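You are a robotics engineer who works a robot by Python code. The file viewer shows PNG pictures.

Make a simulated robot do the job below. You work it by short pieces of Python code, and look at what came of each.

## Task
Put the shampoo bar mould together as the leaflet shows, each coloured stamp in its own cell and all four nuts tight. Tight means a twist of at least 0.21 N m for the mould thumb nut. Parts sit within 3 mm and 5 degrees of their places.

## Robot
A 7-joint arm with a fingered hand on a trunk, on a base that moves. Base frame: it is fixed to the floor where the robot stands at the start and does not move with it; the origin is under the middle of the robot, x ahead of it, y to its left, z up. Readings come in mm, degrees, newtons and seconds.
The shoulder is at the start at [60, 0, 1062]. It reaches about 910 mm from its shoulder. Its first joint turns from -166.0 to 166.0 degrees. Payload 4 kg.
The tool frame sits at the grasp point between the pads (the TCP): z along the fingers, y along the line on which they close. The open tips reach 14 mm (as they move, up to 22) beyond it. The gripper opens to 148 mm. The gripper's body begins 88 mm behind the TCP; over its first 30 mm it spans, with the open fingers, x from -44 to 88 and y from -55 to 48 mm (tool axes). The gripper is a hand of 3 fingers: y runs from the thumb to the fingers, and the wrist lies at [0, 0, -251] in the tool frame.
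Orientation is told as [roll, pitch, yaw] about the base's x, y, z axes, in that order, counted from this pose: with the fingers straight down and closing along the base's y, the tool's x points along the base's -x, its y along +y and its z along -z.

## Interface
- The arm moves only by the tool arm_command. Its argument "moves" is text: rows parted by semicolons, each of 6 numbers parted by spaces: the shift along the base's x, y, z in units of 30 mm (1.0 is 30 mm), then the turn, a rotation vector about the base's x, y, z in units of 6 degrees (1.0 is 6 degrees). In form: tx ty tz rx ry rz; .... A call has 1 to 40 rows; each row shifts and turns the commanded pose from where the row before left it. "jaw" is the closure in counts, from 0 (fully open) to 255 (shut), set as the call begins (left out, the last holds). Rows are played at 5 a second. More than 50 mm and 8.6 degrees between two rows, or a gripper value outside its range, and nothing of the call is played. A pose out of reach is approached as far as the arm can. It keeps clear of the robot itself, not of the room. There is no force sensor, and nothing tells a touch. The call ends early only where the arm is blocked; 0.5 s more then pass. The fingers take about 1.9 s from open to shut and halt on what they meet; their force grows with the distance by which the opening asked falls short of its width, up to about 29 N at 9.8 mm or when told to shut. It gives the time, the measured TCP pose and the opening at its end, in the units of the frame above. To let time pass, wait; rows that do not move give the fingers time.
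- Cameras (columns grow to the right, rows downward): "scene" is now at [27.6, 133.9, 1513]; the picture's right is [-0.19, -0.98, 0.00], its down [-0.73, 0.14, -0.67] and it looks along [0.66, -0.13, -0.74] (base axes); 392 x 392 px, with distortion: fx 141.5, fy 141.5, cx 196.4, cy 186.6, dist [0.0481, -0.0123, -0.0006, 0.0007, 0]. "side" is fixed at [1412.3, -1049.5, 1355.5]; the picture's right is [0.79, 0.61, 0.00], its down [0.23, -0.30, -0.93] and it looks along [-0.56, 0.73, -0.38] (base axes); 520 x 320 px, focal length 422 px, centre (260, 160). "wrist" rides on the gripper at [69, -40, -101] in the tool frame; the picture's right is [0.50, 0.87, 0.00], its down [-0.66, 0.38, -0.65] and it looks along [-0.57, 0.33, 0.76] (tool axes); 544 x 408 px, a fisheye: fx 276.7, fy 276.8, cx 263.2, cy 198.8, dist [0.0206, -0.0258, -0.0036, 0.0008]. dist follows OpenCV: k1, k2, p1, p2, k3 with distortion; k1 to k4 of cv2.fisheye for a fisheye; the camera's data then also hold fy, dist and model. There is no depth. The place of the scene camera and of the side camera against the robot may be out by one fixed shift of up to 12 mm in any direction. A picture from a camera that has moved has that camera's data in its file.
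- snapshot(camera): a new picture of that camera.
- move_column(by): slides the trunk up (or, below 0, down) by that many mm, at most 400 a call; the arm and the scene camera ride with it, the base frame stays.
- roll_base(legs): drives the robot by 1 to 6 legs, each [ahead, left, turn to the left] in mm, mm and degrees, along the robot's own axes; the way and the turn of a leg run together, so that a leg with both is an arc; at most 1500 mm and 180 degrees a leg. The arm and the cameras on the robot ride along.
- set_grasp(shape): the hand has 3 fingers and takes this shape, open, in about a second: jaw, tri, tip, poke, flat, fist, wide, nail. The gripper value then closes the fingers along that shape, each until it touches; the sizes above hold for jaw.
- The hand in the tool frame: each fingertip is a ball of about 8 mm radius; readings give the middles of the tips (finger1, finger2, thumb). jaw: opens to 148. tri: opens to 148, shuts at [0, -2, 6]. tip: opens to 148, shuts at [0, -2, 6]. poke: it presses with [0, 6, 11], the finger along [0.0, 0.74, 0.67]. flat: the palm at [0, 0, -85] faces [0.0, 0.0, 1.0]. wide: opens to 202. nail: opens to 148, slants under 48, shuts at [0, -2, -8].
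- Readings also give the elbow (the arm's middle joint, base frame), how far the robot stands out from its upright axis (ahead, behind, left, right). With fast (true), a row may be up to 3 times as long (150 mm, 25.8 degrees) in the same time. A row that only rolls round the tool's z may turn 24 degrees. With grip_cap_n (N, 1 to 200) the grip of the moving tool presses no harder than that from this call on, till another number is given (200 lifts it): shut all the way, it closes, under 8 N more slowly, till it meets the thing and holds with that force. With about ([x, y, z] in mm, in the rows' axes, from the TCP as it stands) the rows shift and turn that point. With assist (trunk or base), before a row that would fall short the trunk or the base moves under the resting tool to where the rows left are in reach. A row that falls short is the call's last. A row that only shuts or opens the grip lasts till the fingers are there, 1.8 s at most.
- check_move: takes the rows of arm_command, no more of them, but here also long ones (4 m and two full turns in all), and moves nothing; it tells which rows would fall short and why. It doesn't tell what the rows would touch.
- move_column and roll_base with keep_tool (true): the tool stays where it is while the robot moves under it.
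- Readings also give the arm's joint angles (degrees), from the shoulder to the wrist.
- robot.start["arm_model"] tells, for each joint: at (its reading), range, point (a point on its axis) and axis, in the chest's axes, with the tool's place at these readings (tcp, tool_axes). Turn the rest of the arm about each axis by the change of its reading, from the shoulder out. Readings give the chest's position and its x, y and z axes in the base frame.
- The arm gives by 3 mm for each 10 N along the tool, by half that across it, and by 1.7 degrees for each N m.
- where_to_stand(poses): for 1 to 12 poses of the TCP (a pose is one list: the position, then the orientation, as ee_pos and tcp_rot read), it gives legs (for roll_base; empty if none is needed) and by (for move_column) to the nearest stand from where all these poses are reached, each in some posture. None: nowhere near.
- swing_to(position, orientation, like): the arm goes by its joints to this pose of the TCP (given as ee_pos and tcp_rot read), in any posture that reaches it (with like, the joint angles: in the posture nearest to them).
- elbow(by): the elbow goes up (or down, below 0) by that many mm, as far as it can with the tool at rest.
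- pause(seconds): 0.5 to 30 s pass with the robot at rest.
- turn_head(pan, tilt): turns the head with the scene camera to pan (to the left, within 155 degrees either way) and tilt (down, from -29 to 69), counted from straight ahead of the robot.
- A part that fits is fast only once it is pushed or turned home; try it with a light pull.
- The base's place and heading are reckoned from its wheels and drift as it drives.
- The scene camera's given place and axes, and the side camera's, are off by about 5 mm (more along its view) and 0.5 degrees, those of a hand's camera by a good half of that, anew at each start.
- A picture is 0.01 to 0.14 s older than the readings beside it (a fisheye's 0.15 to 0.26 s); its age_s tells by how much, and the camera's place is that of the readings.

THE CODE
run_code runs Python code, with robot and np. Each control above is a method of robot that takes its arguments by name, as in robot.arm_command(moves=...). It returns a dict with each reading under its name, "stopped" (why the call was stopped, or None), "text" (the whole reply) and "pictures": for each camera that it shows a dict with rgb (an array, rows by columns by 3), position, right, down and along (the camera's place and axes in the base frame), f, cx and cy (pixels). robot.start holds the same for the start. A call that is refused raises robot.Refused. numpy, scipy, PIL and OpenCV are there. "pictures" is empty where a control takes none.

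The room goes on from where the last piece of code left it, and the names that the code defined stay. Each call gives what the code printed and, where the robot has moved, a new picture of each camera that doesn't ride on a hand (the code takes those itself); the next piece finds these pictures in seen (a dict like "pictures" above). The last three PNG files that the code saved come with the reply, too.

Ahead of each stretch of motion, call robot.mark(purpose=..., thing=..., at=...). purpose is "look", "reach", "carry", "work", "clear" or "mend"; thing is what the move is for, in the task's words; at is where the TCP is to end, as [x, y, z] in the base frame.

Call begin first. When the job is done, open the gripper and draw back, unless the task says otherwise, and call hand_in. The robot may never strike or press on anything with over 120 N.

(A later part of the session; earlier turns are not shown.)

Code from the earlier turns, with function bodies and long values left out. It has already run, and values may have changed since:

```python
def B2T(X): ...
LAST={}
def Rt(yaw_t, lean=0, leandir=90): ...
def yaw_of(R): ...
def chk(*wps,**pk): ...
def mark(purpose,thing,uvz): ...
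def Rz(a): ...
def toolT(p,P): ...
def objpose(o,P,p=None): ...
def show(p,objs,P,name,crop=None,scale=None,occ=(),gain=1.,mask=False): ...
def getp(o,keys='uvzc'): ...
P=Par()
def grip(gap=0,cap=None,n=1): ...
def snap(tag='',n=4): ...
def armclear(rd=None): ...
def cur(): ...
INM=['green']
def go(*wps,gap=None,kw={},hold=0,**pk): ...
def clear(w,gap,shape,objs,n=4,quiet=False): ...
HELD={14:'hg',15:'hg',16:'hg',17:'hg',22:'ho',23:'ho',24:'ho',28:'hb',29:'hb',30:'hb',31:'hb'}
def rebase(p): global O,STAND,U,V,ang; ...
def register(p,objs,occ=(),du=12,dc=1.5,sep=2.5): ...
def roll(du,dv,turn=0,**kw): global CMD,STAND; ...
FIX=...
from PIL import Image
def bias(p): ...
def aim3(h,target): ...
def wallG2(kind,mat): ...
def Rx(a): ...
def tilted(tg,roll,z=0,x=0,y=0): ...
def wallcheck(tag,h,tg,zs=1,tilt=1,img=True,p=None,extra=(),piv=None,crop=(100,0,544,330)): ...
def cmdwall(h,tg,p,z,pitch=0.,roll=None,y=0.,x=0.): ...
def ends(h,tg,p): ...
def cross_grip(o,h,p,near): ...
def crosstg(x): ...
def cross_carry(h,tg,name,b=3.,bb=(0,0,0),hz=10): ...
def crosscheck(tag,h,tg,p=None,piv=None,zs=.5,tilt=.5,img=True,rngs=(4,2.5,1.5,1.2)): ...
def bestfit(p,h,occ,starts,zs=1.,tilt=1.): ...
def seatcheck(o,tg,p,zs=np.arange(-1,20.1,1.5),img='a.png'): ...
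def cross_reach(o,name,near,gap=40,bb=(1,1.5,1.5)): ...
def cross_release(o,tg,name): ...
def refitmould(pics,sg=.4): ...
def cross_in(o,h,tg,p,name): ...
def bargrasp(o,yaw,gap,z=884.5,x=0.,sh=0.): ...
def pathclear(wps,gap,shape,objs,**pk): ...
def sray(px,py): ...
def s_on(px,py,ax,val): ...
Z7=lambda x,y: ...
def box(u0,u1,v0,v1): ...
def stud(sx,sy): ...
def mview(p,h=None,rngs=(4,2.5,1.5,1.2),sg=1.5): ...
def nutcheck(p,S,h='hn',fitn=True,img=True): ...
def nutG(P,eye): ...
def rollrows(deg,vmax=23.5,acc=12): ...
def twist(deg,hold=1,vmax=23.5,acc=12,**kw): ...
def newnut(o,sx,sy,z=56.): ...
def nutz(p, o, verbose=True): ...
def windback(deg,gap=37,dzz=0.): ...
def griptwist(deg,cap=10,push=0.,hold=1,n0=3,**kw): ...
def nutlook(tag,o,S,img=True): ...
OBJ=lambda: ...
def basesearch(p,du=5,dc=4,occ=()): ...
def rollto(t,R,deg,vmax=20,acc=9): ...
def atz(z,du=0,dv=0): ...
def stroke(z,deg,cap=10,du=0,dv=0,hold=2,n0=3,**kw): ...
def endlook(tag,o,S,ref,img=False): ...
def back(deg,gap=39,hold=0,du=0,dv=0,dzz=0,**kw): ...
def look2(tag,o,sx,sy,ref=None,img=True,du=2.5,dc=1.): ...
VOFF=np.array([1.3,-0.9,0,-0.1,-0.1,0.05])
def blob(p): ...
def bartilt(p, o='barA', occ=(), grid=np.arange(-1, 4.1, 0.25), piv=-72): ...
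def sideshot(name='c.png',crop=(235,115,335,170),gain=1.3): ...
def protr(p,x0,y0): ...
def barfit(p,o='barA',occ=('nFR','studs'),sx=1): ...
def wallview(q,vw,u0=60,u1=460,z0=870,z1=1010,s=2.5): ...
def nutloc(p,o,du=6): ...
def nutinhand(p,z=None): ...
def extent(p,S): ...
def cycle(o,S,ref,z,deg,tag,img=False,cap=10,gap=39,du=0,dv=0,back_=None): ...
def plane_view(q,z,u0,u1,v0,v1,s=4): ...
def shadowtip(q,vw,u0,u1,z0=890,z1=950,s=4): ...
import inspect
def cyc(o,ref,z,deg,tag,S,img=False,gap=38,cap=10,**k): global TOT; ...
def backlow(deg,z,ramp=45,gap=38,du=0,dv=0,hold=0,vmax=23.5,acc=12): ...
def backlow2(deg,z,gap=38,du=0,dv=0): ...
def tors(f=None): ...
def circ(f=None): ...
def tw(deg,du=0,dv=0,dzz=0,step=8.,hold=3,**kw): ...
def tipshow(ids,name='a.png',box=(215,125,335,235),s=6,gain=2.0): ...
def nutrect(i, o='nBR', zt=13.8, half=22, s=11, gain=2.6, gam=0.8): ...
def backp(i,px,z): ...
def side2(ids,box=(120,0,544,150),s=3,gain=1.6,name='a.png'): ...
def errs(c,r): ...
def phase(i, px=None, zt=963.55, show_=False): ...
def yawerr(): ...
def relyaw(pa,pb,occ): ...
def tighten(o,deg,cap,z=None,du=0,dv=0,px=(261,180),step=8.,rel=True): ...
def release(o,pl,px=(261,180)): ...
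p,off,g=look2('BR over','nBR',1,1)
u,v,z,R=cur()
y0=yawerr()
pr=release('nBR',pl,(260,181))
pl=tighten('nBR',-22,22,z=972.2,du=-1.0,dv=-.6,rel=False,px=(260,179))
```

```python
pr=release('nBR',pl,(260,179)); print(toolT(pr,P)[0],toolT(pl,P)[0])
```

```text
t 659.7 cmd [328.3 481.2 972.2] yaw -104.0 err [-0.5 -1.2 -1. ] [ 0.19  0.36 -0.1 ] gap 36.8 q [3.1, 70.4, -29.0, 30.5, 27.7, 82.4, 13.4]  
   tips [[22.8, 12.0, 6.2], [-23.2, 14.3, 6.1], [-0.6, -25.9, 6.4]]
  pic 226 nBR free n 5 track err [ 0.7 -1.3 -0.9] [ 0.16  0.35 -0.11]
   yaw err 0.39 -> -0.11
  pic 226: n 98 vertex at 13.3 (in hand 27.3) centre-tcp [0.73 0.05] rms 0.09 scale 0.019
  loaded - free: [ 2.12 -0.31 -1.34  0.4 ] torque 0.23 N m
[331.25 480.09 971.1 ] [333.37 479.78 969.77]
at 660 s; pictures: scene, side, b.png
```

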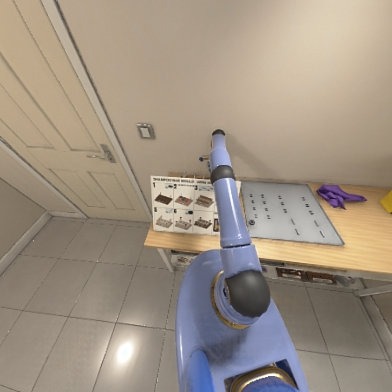

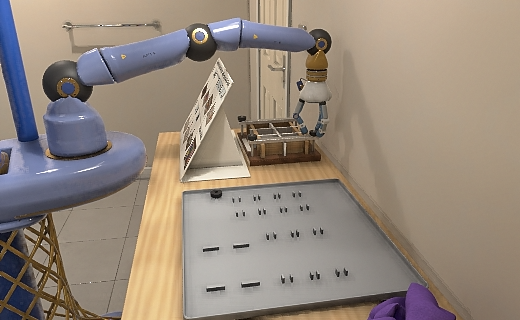

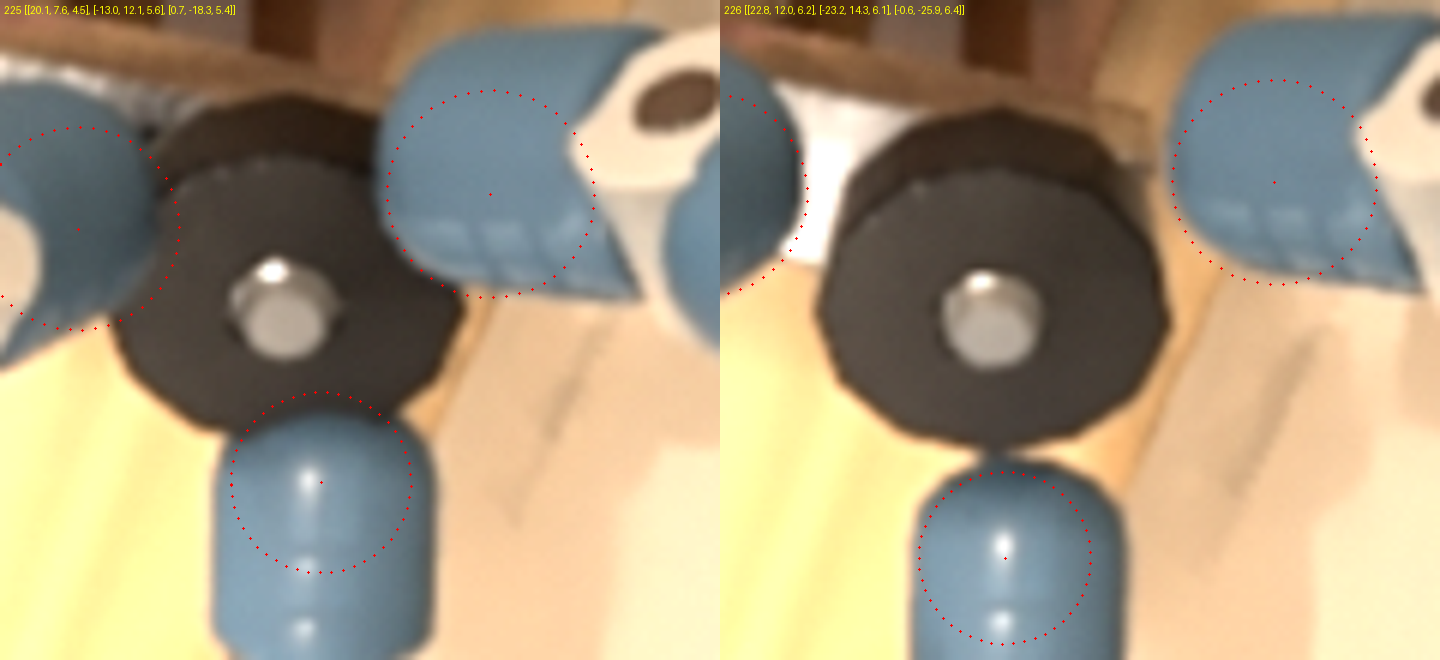

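```python
u,v,z,R=cur(); N1=getp('nut1','uv'); print(N1,[f[0] for f in FIX])
wps=[(u,v-2,994,R),(400,440,1000,Rt(-85)),(535,330,985,Rt(-25)),(N1[0]+1,N1[1]+20,945,Rt(0)),(N1[0]+1,N1[1]+1,924,Rt(0))]
pathclear(wps,40,'jaw',['nFR','barA','nBR'])
print(chk(*wps))
clear((N1[0],N1[1],900,0),40,'jaw',[])
Image.fromarray(seen['scene']['rgb']).resize((1176,1176),Image.BICUBIC).save('a.png')
```

```text
[549.45 169.21] ['pin', 'pin', 'pin', 'pin', 'pin', 'pin', 'pin', 'pin', 'pin', 'pin', 'pin', 'pin', 'post', 'post', 'post', 'post', 'leaftop', 'leaf', 'leaf', 'leaf', 'leaf', 'leaf', 'leaf', 'leaf', 'leaf', 'leaf', 'rim', 'rim', 'rim', 'rim', 'rib', 'rib', 'rib', 'rib', 'rib', 'rib', 'rib', 'rib', 'rib', 'rib', 'rib', 'rib', 'rib', 'rib', 'rib', 'rib', 'rib', 'rib', 'WALL', 'plate']
19 rows; path clear [(7.4, 'nBR', 'f1.2', [328.0, 480.0, 980.0]), (15.5, 'barA', 'f2.2', [328.0, 480.0, 980.0]), (18.8, 'WALL', 'f0.0', [328.0, 480.0, 980.0]), (19.2, 'rim', 'f0.2', [550.0, 170.0, 924.0]), (45.7, 'leaftop', 'cam', [496.0, 361.0, 989.0])]
every row is in reach
fingertips at the last pose, as now bent (base frame): [[731.0, -377.0, 918.0], [760.0, -342.0, 918.0], [775.0, -386.0, 918.0]]
   clear [(2.5, 'rim', 'f0.2'), (34.0, 'rim', 'f0.1'), (58.3, 'leaf', 'body-95'), (60.4, 'leaf', 'body-95')]
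at 660 s; pictures: scene, side, a.png
```

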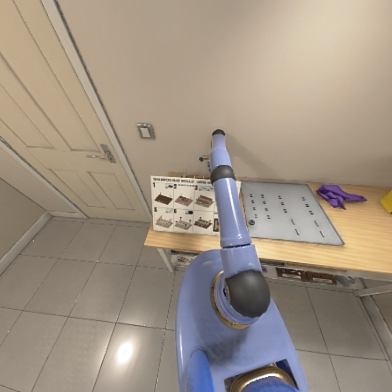

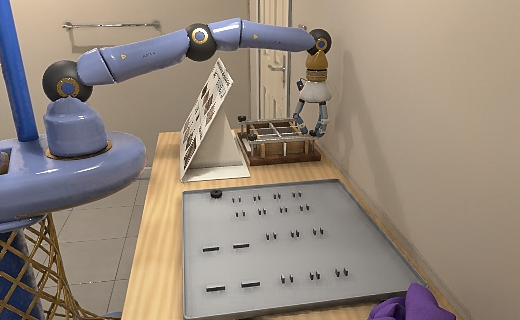

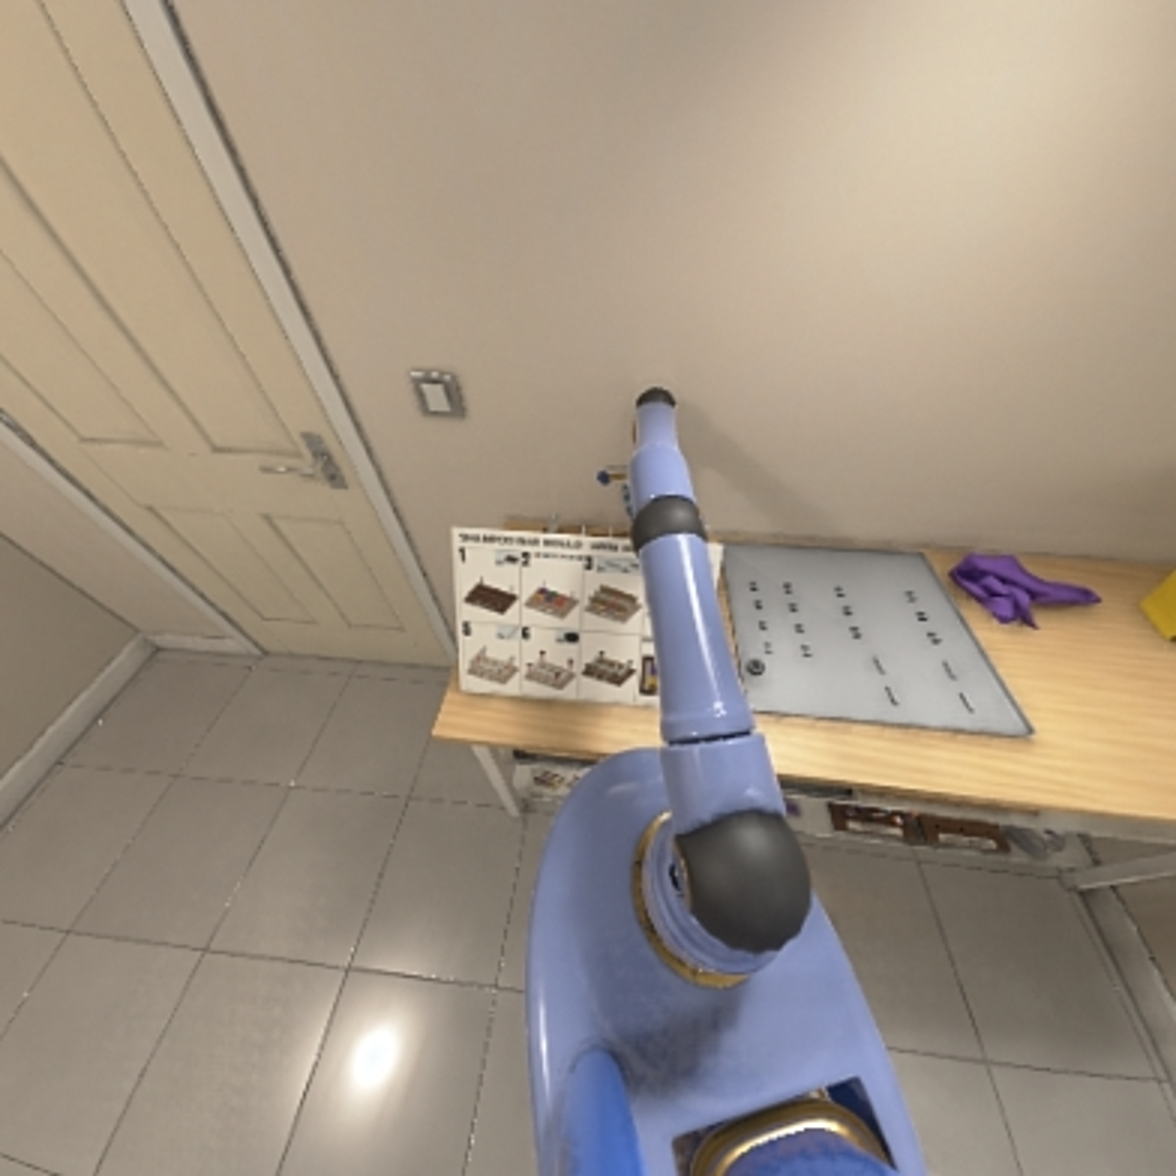

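```python
import cv2
q=seen['scene']; K=np.array([[q['f'],0,q['cx']],[0,q.get('fy',q['f']),q['cy']],[0,0,1]])
def scene_floor(px,z=0):
    x=cv2.undistortPoints(np.array([[px]],float),K,np.array(q['dist'],float))[0,0]; d=x[0]*np.array(q['right'])+x[1]*np.array(q['down'])+np.array(q['along']); o=np.array(q['position']); return B2T(o+d*(z-o[2])/d[2]).round(0)
print('leg',scene_floor((515/3,812/3)),'right leg',scene_floor((1070/3,885/3)),'table corner',scene_floor((433/3,738/3),880),'robot',B2T([*LAST['robot x, y, heading'][:2],0]).round(0),LAST['stands out'])
mark('clear','thumb nut 3 (back right)',(u,v-2,994))
mark('reach','thumb nut 4',(N1[0],N1[1],900))
go(*wps,gap=38,hold=2,blend=40)
p=snap('over nut1'); n='v%d'%p['id']
for k,v_ in zip('uvzabc',VOFF): P[n+'.'+k]=v_
m=nutloc(p,'nut1'); show(p,['nut1'],P,'a.png',crop=(100,40,440,300),gain=1.4)
```

```text
leg [10. 68.  0.] right leg [1663.   65.    0.] table corner [  4.  -9. 880.] robot [ 418. -220.    0.] [765.0, 305.0, 324.0, 304.0]
t 664.2 cmd [550.5 170.2 924. ] yaw 0.0 err [ 0.4 -1.4 -0.8] [0.1 0.3 0.1] gap 37.2 q [28.9, 26.2, -13.3, 125.3, 12.3, 29.8, -125.0]  
  pic 227 over nut1 n 5 track err [ 0.5 -1.3 -1.3] [0.07 0.28 0.11]
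search nut1 0.62 [1. 1.] 0
   nut1 [[550.1, 170.5, 5.6], [550.1, 170.5, 7.0], [550.1, 170.5, 15.8]] tcp [552.3 168.  922.7] bias [ 1.8 -2.2 -1.3]
at 664 s; pictures: scene, side, a.png
```

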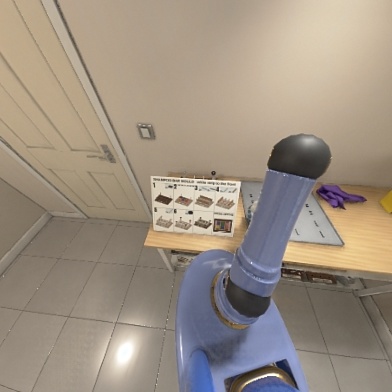

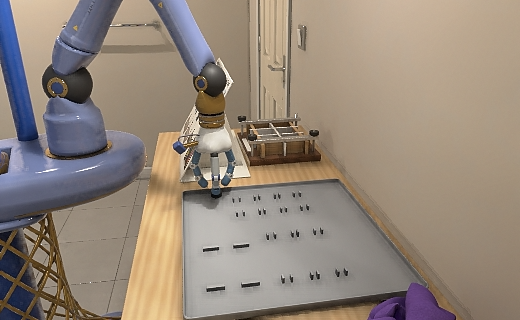

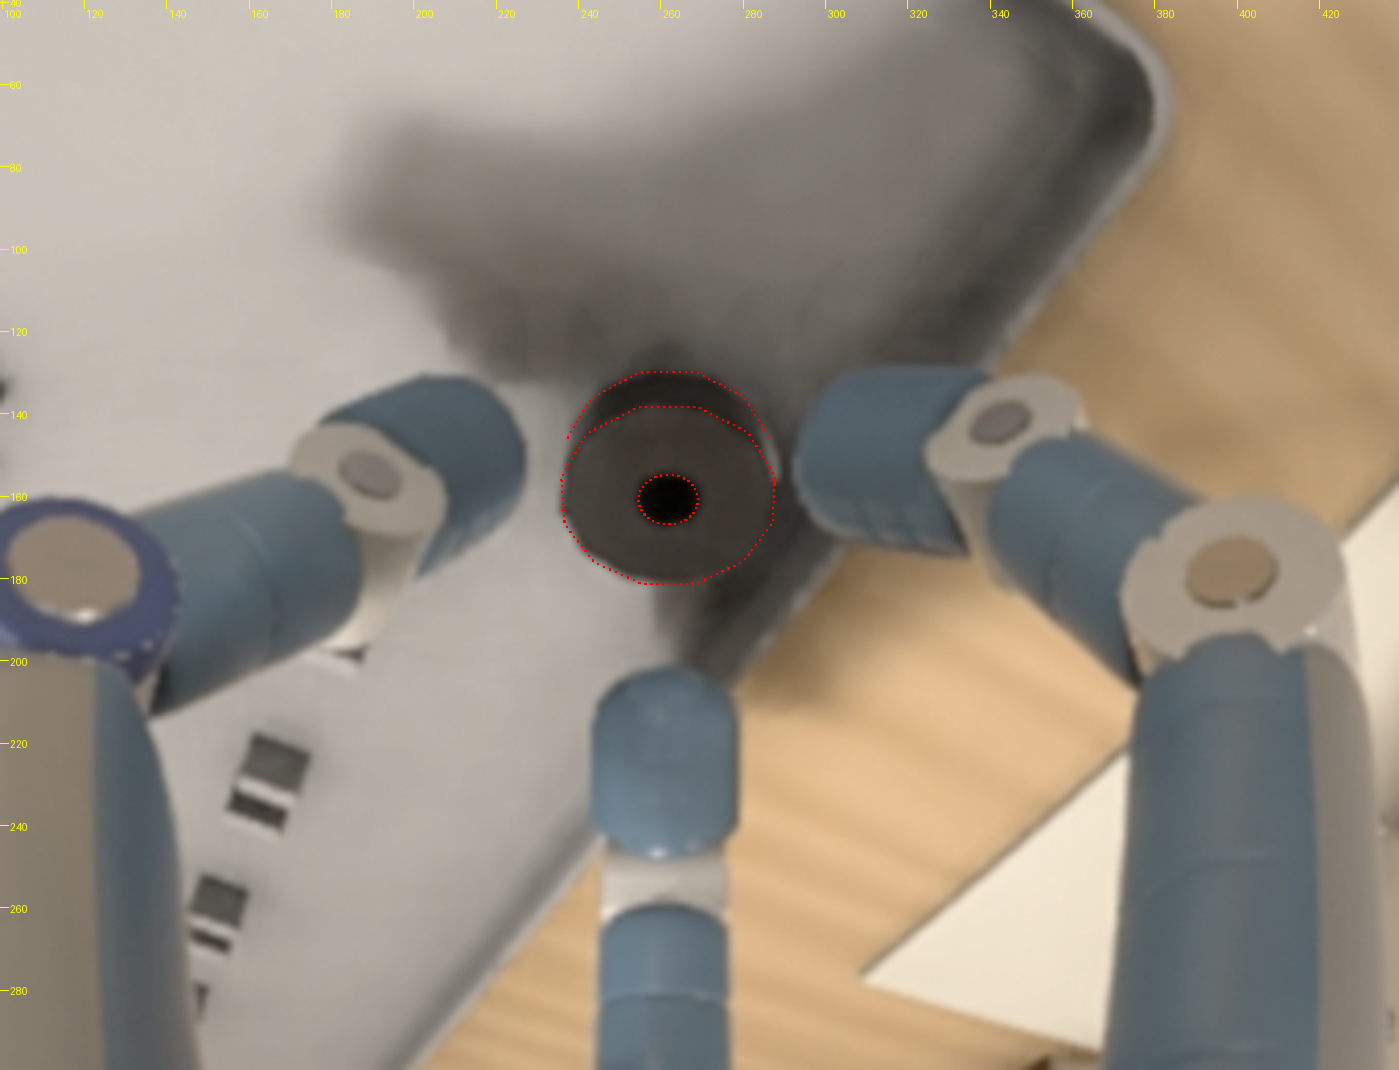

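```python
u,v,z,R=cur()
go((548.9,172.4,913,R),(548.9,172.4,901.2,R),vmax=10,acc=5,vend=3,blend=4)
grip(0,10,n=3)
p=snap('nut1 gripped'); n='v%d'%p['id']
for k,v_ in zip('uvzabc',VOFF): P[n+'.'+k]=v_
print(circ(),toolT(p,P)[0]); HELD[p['id']]='hn'; nutinhand(p); print(getp('hn','uvzc'))
show(p,['hn'],P,'a.png',crop=(150,60,400,260),gain=1.5)
```

```text
t 665.4 cmd [548.9 172.4 901.2] yaw 0.0 err [-1.4  0.5 -1.4] [0.1 0.2 0. ] gap 37.2 q [29.7, 29.6, -11.8, 125.0, 13.6, 26.6, -125.4]  
t 667.0 cmd [548.9 172.4 901.2] yaw 0.0 err [-1.4  0.3 -1.4] [0.1 0.2 0. ] gap 24.9 q [29.8, 29.6, -11.7, 125.0, 13.6, 26.6, -125.4]  
   tips [[18.7, 10.6, 5.2], [-17.5, 10.1, 4.2], [0.5, -18.4, 6.2]]
  pic 228 nut1 gripped n 5 track err [-0.9 -0.1 -0.4] [0.1  0.26 0.01]
centre [0.7 1.7] r 20.1 turn [-3.6  5.2 -0.6] lateral [-0.2  0.   0.5] [549.29 171.41 900.78]
search hn 0.61 [-2.5  0.5] 0
med res ['228:0.20(58)']
 hn: u=-2.24(0.10) v=0.36(0.08) c=-15.41(1.78)
   z -18.58
[ -2.24   0.36 -18.58 -15.41]
at 667 s; pictures: scene, side, a.png
```

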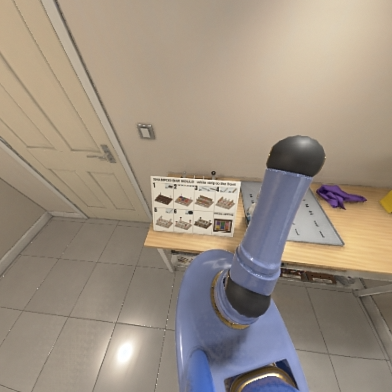

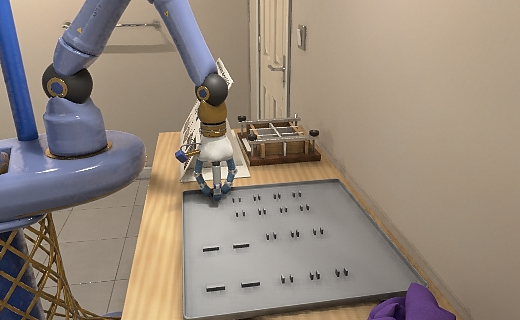

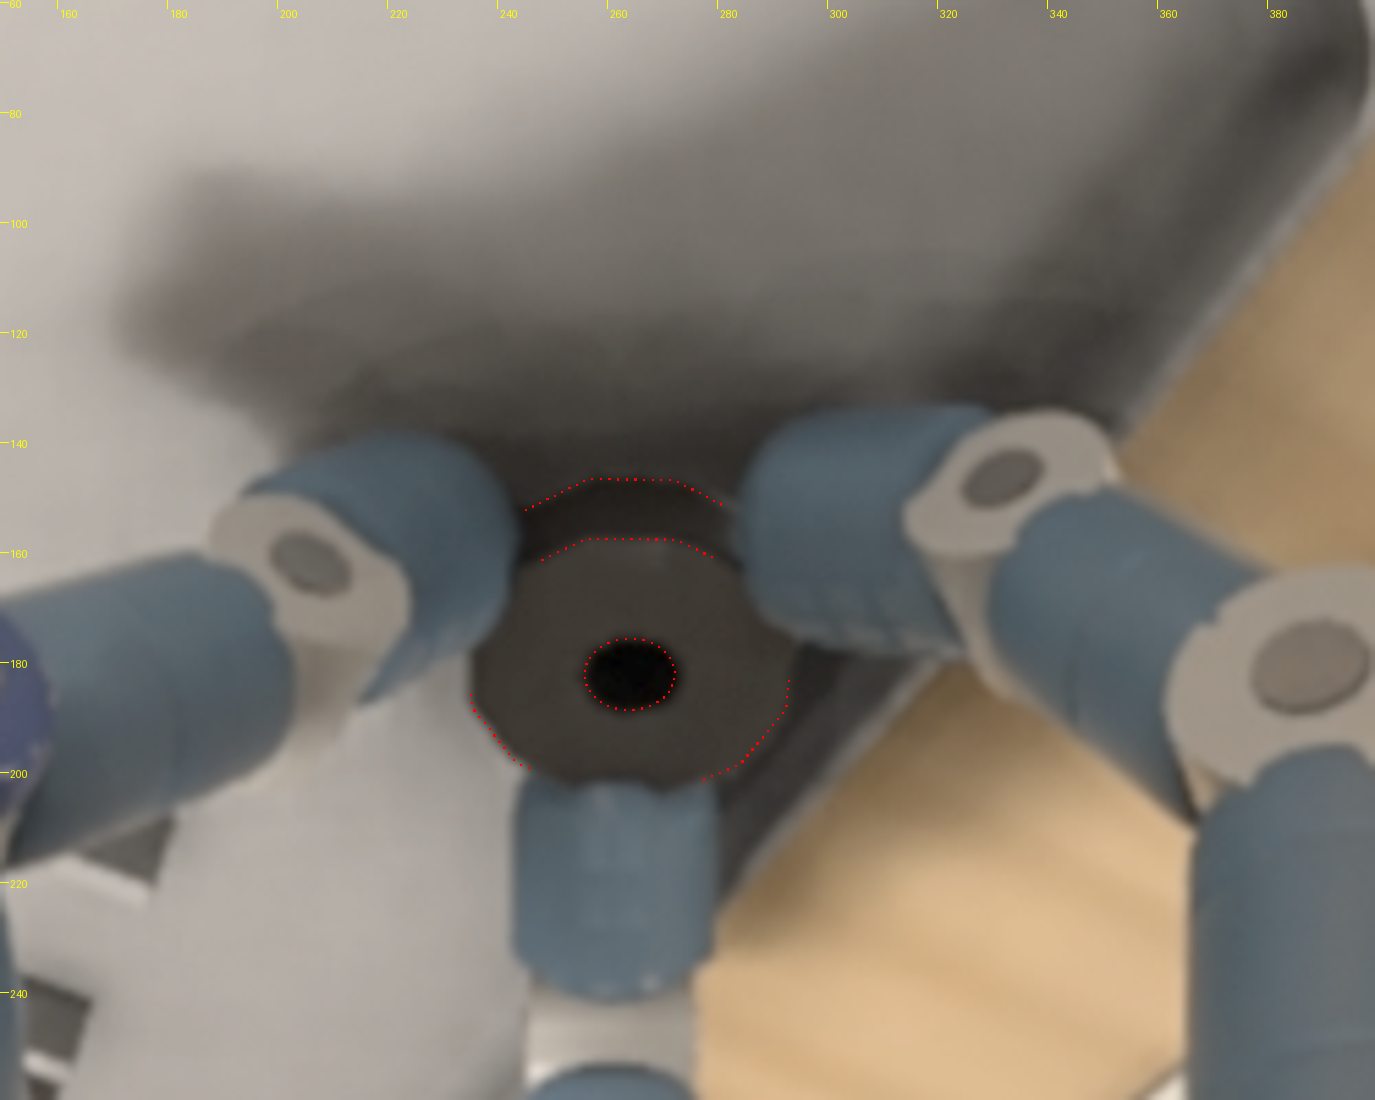

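```python
u,v,z,R=cur()
wps=[(u+1,v,935,R),(545,300,990,Rt(5)),(440,420,1008,Rt(15)),(296,445,1005,Rt(25))]
pathclear(wps,26,'jaw',['nFR','barA','nBR','nFL','barB']); print(chk(*wps))
SL=stud(-1,1); print(SL)
mark('carry','thumb nut 4',(SL[0],SL[1],971.5))
go(*wps,blend=50)
armclear()
roll(-163,0)
armclear()
p=snap('after roll'); HELD[p['id']]='hn'; n='v%d'%p['id']
for k,v_ in zip('uvzabc',VOFF): P[n+'.'+k]=v_
print(p['stand'],[k for k in P if k.startswith('s%d'%p['stand'])])
show(p,['base','studs','strip','hn']+INM,P,'a.png',crop=(0,0,544,408),gain=1.3)
```

```text
18 rows; path clear [(9.6, 'rim', 'f0.2', [549.0, 172.0, 909.0]), (29.9, 'nBR', 'f2.2', [304.0, 444.0, 1005.0]), (40.4, 'barA', 'f2.2', [304.0, 444.0, 1005.0]), (55.2, 'WALL', 'body-95', [296.0, 445.0, 1005.0]), (57.8, 'leaf', 'body-95', [550.0, 174.0, 928.0])]
every row is in reach
fingertips at the last pose, as now bent (base frame): [[738.0, -8.0, 1000.0], [750.0, 26.0, 1000.0], [772.0, 1.0, 999.0]]
[132.64 474.74 899.52]
t 671.0 cmd [ 296.  445. 1005.] yaw 25.0 err [-1.9 -0.6 -0.4] [-0.08  0.4   0.3 ] gap 25.2 q [3.9, 56.3, -7.0, 49.4, 6.3, 74.6, -107.8]  
   elbow [ 342.  125. 1306.] axis distance to leaflet top: upper 190 fore 141 hand 216
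rolled: t 672.9 shoulder [ 243.5 -167.5 1149.7] heading 64.03 tcp [ 134.5  444.7 1005.1] None {}
   elbow [ 180.  126. 1306.] axis distance to leaflet top: upper 189 fore 142 hand 218
  pic 229 after roll n 5 track err [-0.3  0.5  0.1] [0.07 0.06 0.  ]
11 []
at 673 s; pictures: scene, side, a.png
```

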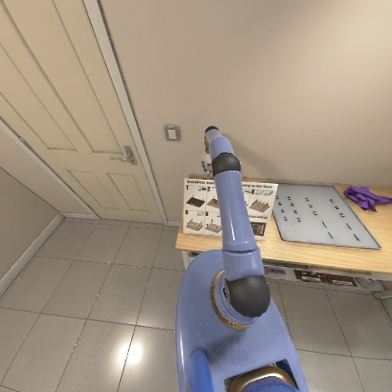

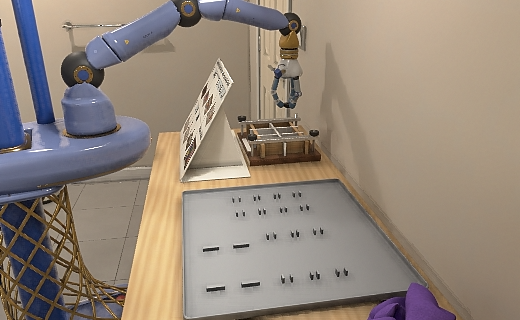

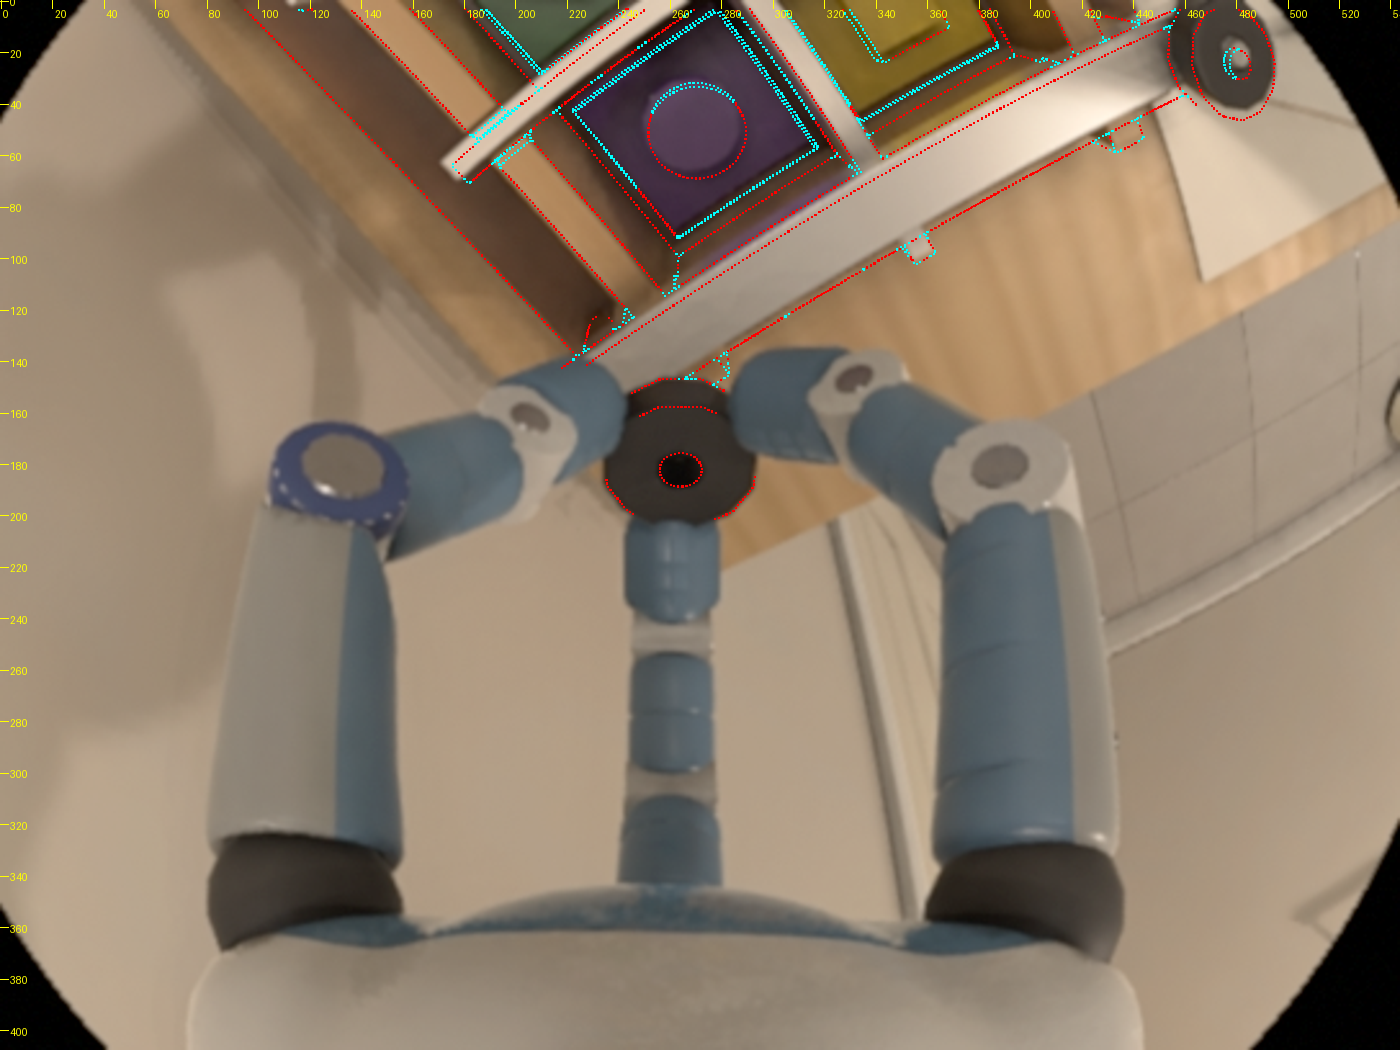

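```python
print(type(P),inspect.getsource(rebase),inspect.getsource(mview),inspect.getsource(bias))
register(p,OBJ(),occ=['hn']+[x for x in INM if x not in OBJ()],du=8,dc=1.2)
print(toolT(p,P)[0].round(1),np.array(cur()[:3]).round(1),bias(p).round(2),getp('base','uvc'),stud(-1,1))
show(p,['base','studs','strip','hn']+INM,P,'a.png',crop=(80,0,520,260),gain=1.3)
SL=stud(-1,1)
for y in (70,65,60,30,0,-30,-60,-90,-120,-145,-150):
    print(y, clear((SL[0],SL[1],970,y),38,'jaw',[],quiet=True)[:2])
```

```text
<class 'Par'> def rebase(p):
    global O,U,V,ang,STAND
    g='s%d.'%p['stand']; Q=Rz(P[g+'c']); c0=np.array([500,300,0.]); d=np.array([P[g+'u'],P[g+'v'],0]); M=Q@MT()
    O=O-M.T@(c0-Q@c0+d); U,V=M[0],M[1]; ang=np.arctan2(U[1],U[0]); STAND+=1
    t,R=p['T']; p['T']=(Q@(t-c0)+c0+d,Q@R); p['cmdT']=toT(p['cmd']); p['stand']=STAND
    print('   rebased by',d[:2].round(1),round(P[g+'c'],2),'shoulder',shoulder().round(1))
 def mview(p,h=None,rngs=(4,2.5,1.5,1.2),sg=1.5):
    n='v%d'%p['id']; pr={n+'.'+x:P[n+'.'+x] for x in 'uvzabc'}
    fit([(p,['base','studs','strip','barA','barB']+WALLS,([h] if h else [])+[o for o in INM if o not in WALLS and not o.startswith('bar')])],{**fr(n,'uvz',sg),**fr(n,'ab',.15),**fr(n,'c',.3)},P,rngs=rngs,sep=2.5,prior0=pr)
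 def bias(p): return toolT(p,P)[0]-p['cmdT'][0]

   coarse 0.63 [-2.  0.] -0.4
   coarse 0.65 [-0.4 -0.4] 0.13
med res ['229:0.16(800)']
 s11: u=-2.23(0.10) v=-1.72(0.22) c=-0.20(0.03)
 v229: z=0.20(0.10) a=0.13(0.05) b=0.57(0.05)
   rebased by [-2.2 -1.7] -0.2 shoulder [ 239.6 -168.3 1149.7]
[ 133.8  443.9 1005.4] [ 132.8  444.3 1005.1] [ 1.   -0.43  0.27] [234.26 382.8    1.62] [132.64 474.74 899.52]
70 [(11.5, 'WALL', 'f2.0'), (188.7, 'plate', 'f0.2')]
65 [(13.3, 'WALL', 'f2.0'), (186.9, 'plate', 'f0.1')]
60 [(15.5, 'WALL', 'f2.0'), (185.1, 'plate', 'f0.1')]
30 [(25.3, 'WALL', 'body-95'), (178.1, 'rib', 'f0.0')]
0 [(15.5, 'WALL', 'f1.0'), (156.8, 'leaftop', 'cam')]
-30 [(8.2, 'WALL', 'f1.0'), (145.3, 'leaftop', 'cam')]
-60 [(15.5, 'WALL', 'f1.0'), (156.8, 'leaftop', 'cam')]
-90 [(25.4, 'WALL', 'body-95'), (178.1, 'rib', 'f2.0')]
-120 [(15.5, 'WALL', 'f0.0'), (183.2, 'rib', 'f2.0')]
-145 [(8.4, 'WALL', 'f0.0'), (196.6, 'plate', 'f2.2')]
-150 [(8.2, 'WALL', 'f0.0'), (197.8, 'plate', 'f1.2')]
at 673 s; pictures: a.png
```

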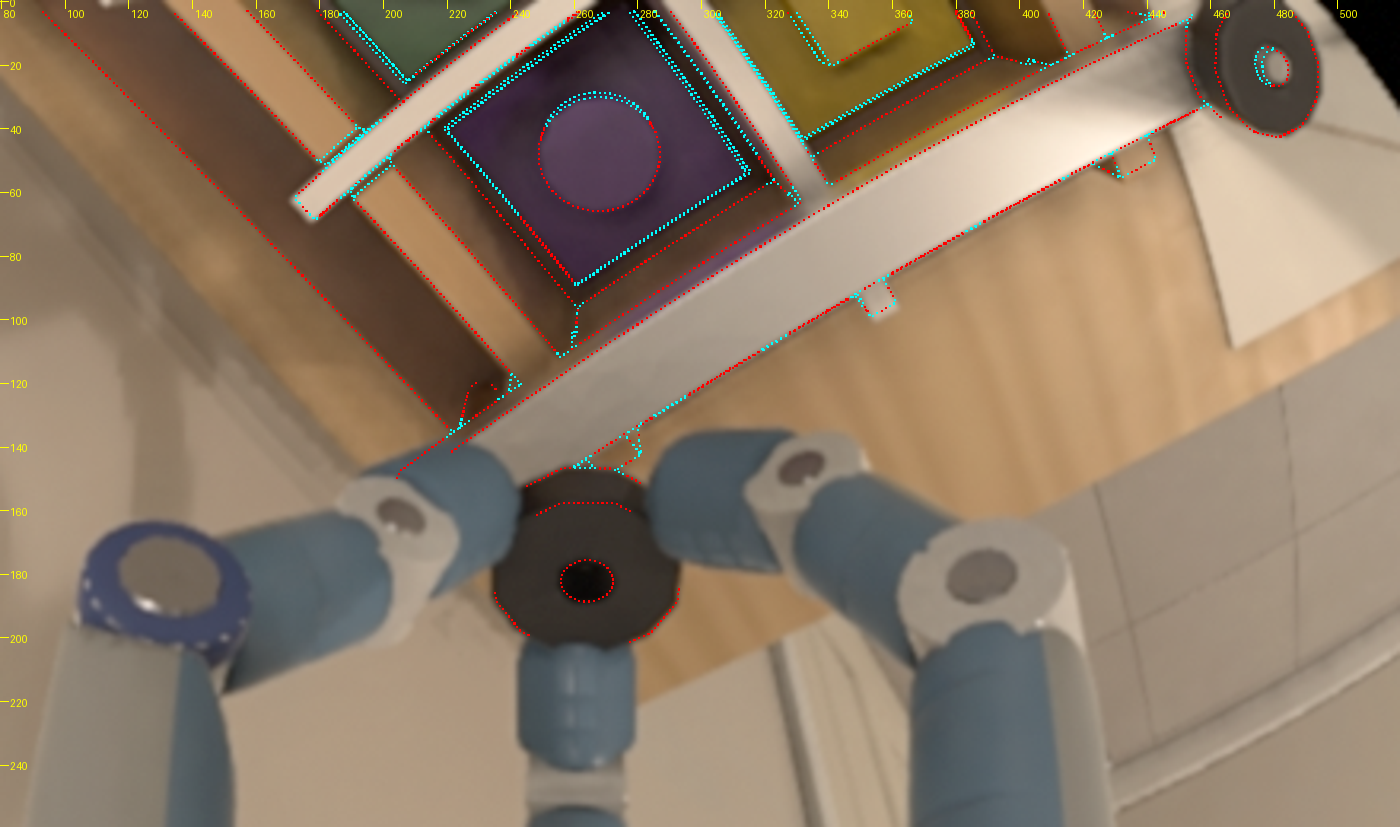

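```python
q=robot.snapshot(camera='scene')['pictures']['scene']
acc=np.mean([robot.snapshot(camera='scene')['pictures']['scene']['rgb'].astype(float) for _ in range(4)],0)
def scene_wall(px,vw=548):
    x=cv2.undistortPoints(np.array([[px]],float),K,np.array(q['dist'],float))[0,0]; d=x[0]*np.array(q['right'])+x[1]*np.array(q['down'])+np.array(q['along']); o=np.array(q['position']); a,b=B2T(o),B2T(o+d); return (a+(b-a)*(vw-a[1])/(b[1]-a[1])).round(0)
for px in ((165,125),(180,126),(181,141),(167,140)): print(px,scene_wall(px))
Image.fromarray(acc[100:200,140:260].astype(np.uint8)).resize((1200,1000),Image.BICUBIC).save('a.png')
```

```text
(165, 125) [-135.  548. 1231.]
(180, 126) [ -49.  548. 1230.]
(181, 141) [ -51.  548. 1137.]
(167, 140) [-139.  548. 1138.]
at 673 s; pictures: a.png
```

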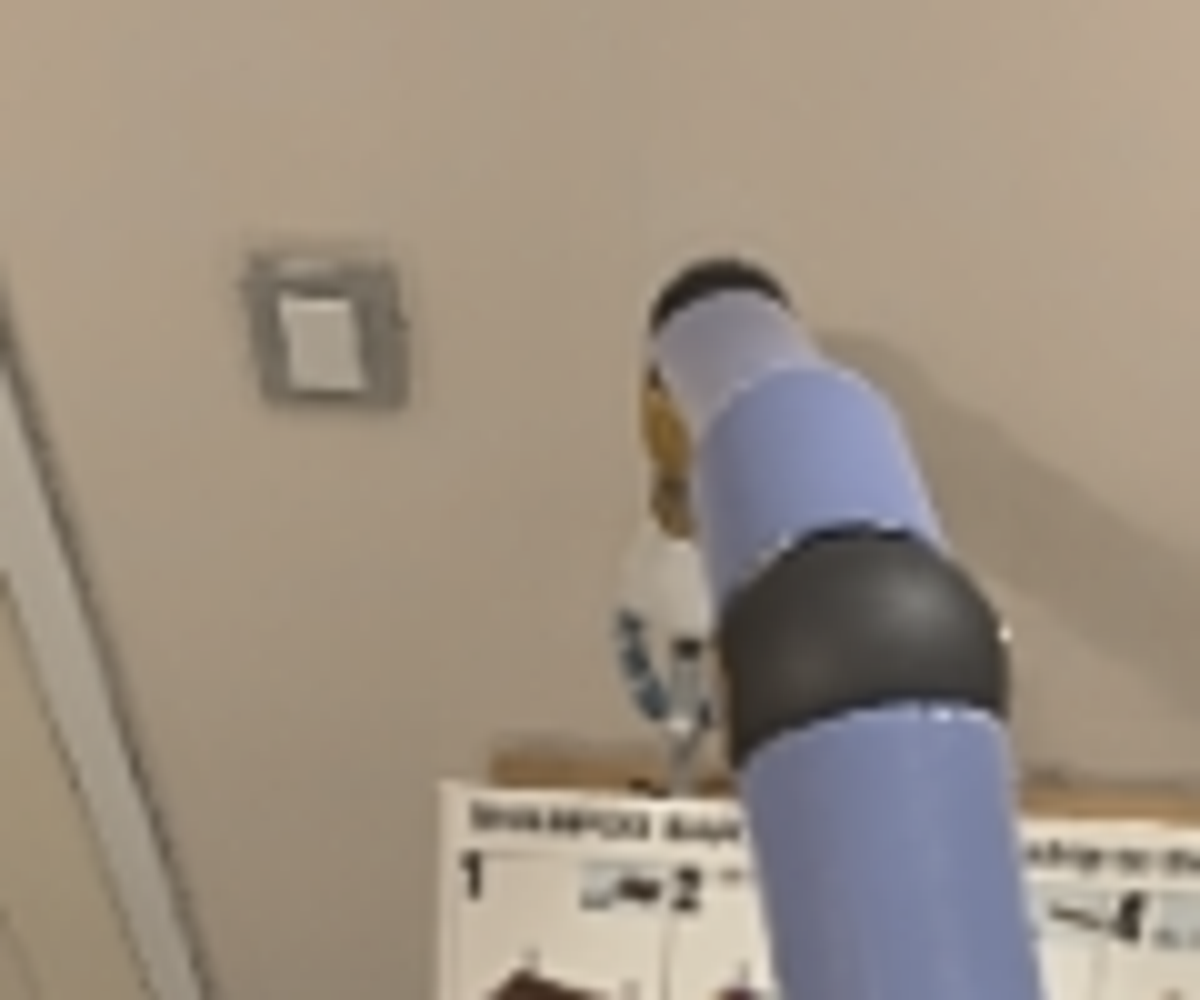

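```python
to,Ro=objpose('hn',P,p); t,R=toolT(p,P); off=to-t; y0=yaw_of(CMD[1]); YB=50
o2=Rz(YB-y0)@off; b=bias(p); print(off.round(2),o2.round(2))
w=(SL[0]-o2[0]-b[0],SL[1]-o2[1]-b[1],989.5,Rt(YB)); print(np.round(w[:3],1)); print(chk(w)); clear(w,26,'jaw',['barB'])
go(w,hold=3,vmax=16,acc=8)
p=snap('nut over BL stud'); HELD[p['id']]='hn'; n='v%d'%p['id']
for k,v_ in zip('uvzabc',VOFF): P[n+'.'+k]=v_
d=nutcheck(p,SL)
```

```text
[ -2.39  -0.55 -18.56] [ -1.94  -1.51 -18.56]
[133.6 476.7 989.5]
every row is in reach
fingertips at the last pose, as now bent (base frame): [[651.0, 120.0, 984.0], [646.0, 155.0, 984.0], [676.0, 142.0, 983.0]]
   clear [(21.1, 'WALL', 'f2.0'), (25.7, 'barB', 'f0.2'), (194.6, 'rib', 'f0.0'), (194.8, 'rib', 'f0.0')]
t 674.5 cmd [133.6 476.7 989.5] yaw 50.0 err [-0.9 -0.6 -0.5] [ 0.23 -0.19 -0.  ] gap 25.7 q [6.4, 68.7, -2.6, 27.3, 2.3, 83.9, -131.0]  
  pic 230 nut over BL stud n 5 track err [-0.7 -0.6  0. ] [ 0.17 -0.15 -0.06]
med res ['230:0.20(822)']
 v230: u=1.79(0.09) v=-0.27(0.06) z=0.69(0.13) a=0.03(0.05) b=0.65(0.08) c=0.11(0.03)
med res ['230:0.31(63)']
 hn: u=-2.20(0.10) v=0.39(0.09) c=-17.60(1.71)
   tcp-stud [1.98 1.06] tcp z 990.20 nut-stud [ 0.11 -0.31] nut bottom 971.63 tilt [ 0.51 -0.2 ] bias [ 1.04 -0.88  0.7 ]
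at 675 s; pictures: scene, side, a.png
```

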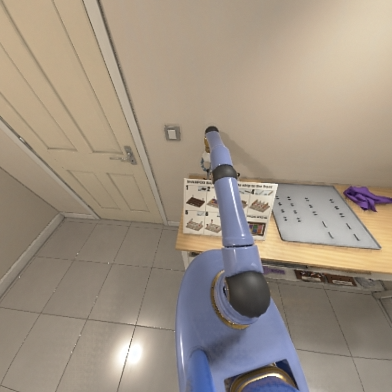

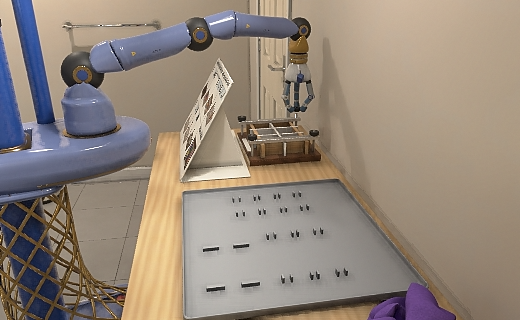

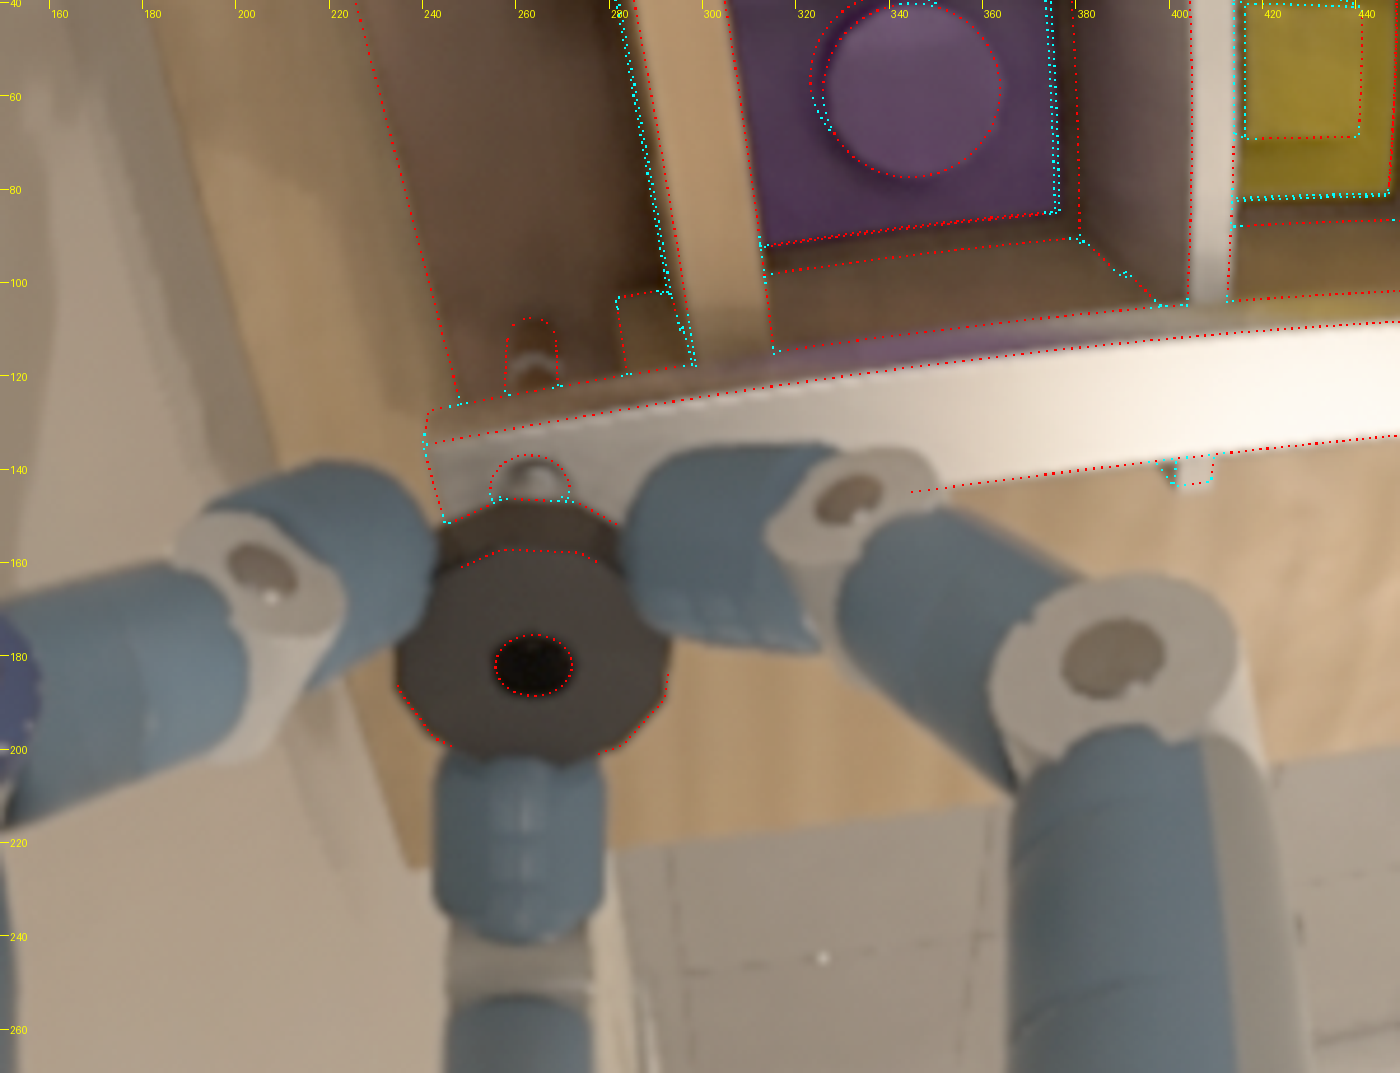

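```python
u,v,z,R=cur()
go((u-.1,v+.3,979.5,R),hold=2,vmax=5,acc=3)
p=snap('BL on stud'); HELD[p['id']]='hn'; n='v%d'%p['id']
for k,v_ in zip('uvzabc',VOFF): P[n+'.'+k]=v_
d=nutcheck(p,SL); print(circ())
```

```text
t 675.8 cmd [133.5 477.  979.5] yaw 50.0 err [-1.   0.2  0. ] [ 0.23 -0.19 -0.1 ] gap 25.9 q [6.5, 68.9, -2.5, 28.8, 2.3, 82.2, -131.1]  
  pic 231 BL on stud n 5 track err [-0.9 -0.6 -0.1] [ 0.16 -0.11 -0.08]
med res ['231:0.21(861)']
 v231: u=1.65(0.07) v=-0.49(0.05) z=-0.09(0.11) a=0.01(0.05) b=0.73(0.07) c=0.09(0.03)
med res ['231:0.29(63)']
 hn: u=-2.35(0.10) v=0.46(0.09) c=-17.56(1.73)
   tcp-stud [1.62 1.18] tcp z 979.33 nut-stud [-0.44 -0.27] nut bottom 960.77 tilt [ 0.62 -0.17] bias [ 0.79 -1.07 -0.17]
centre [0.5 1.5] r 19.9 turn [-0.3  4.5  0. ] lateral [1.  0.  0.5]
at 676 s; pictures: scene, side, a.png
```

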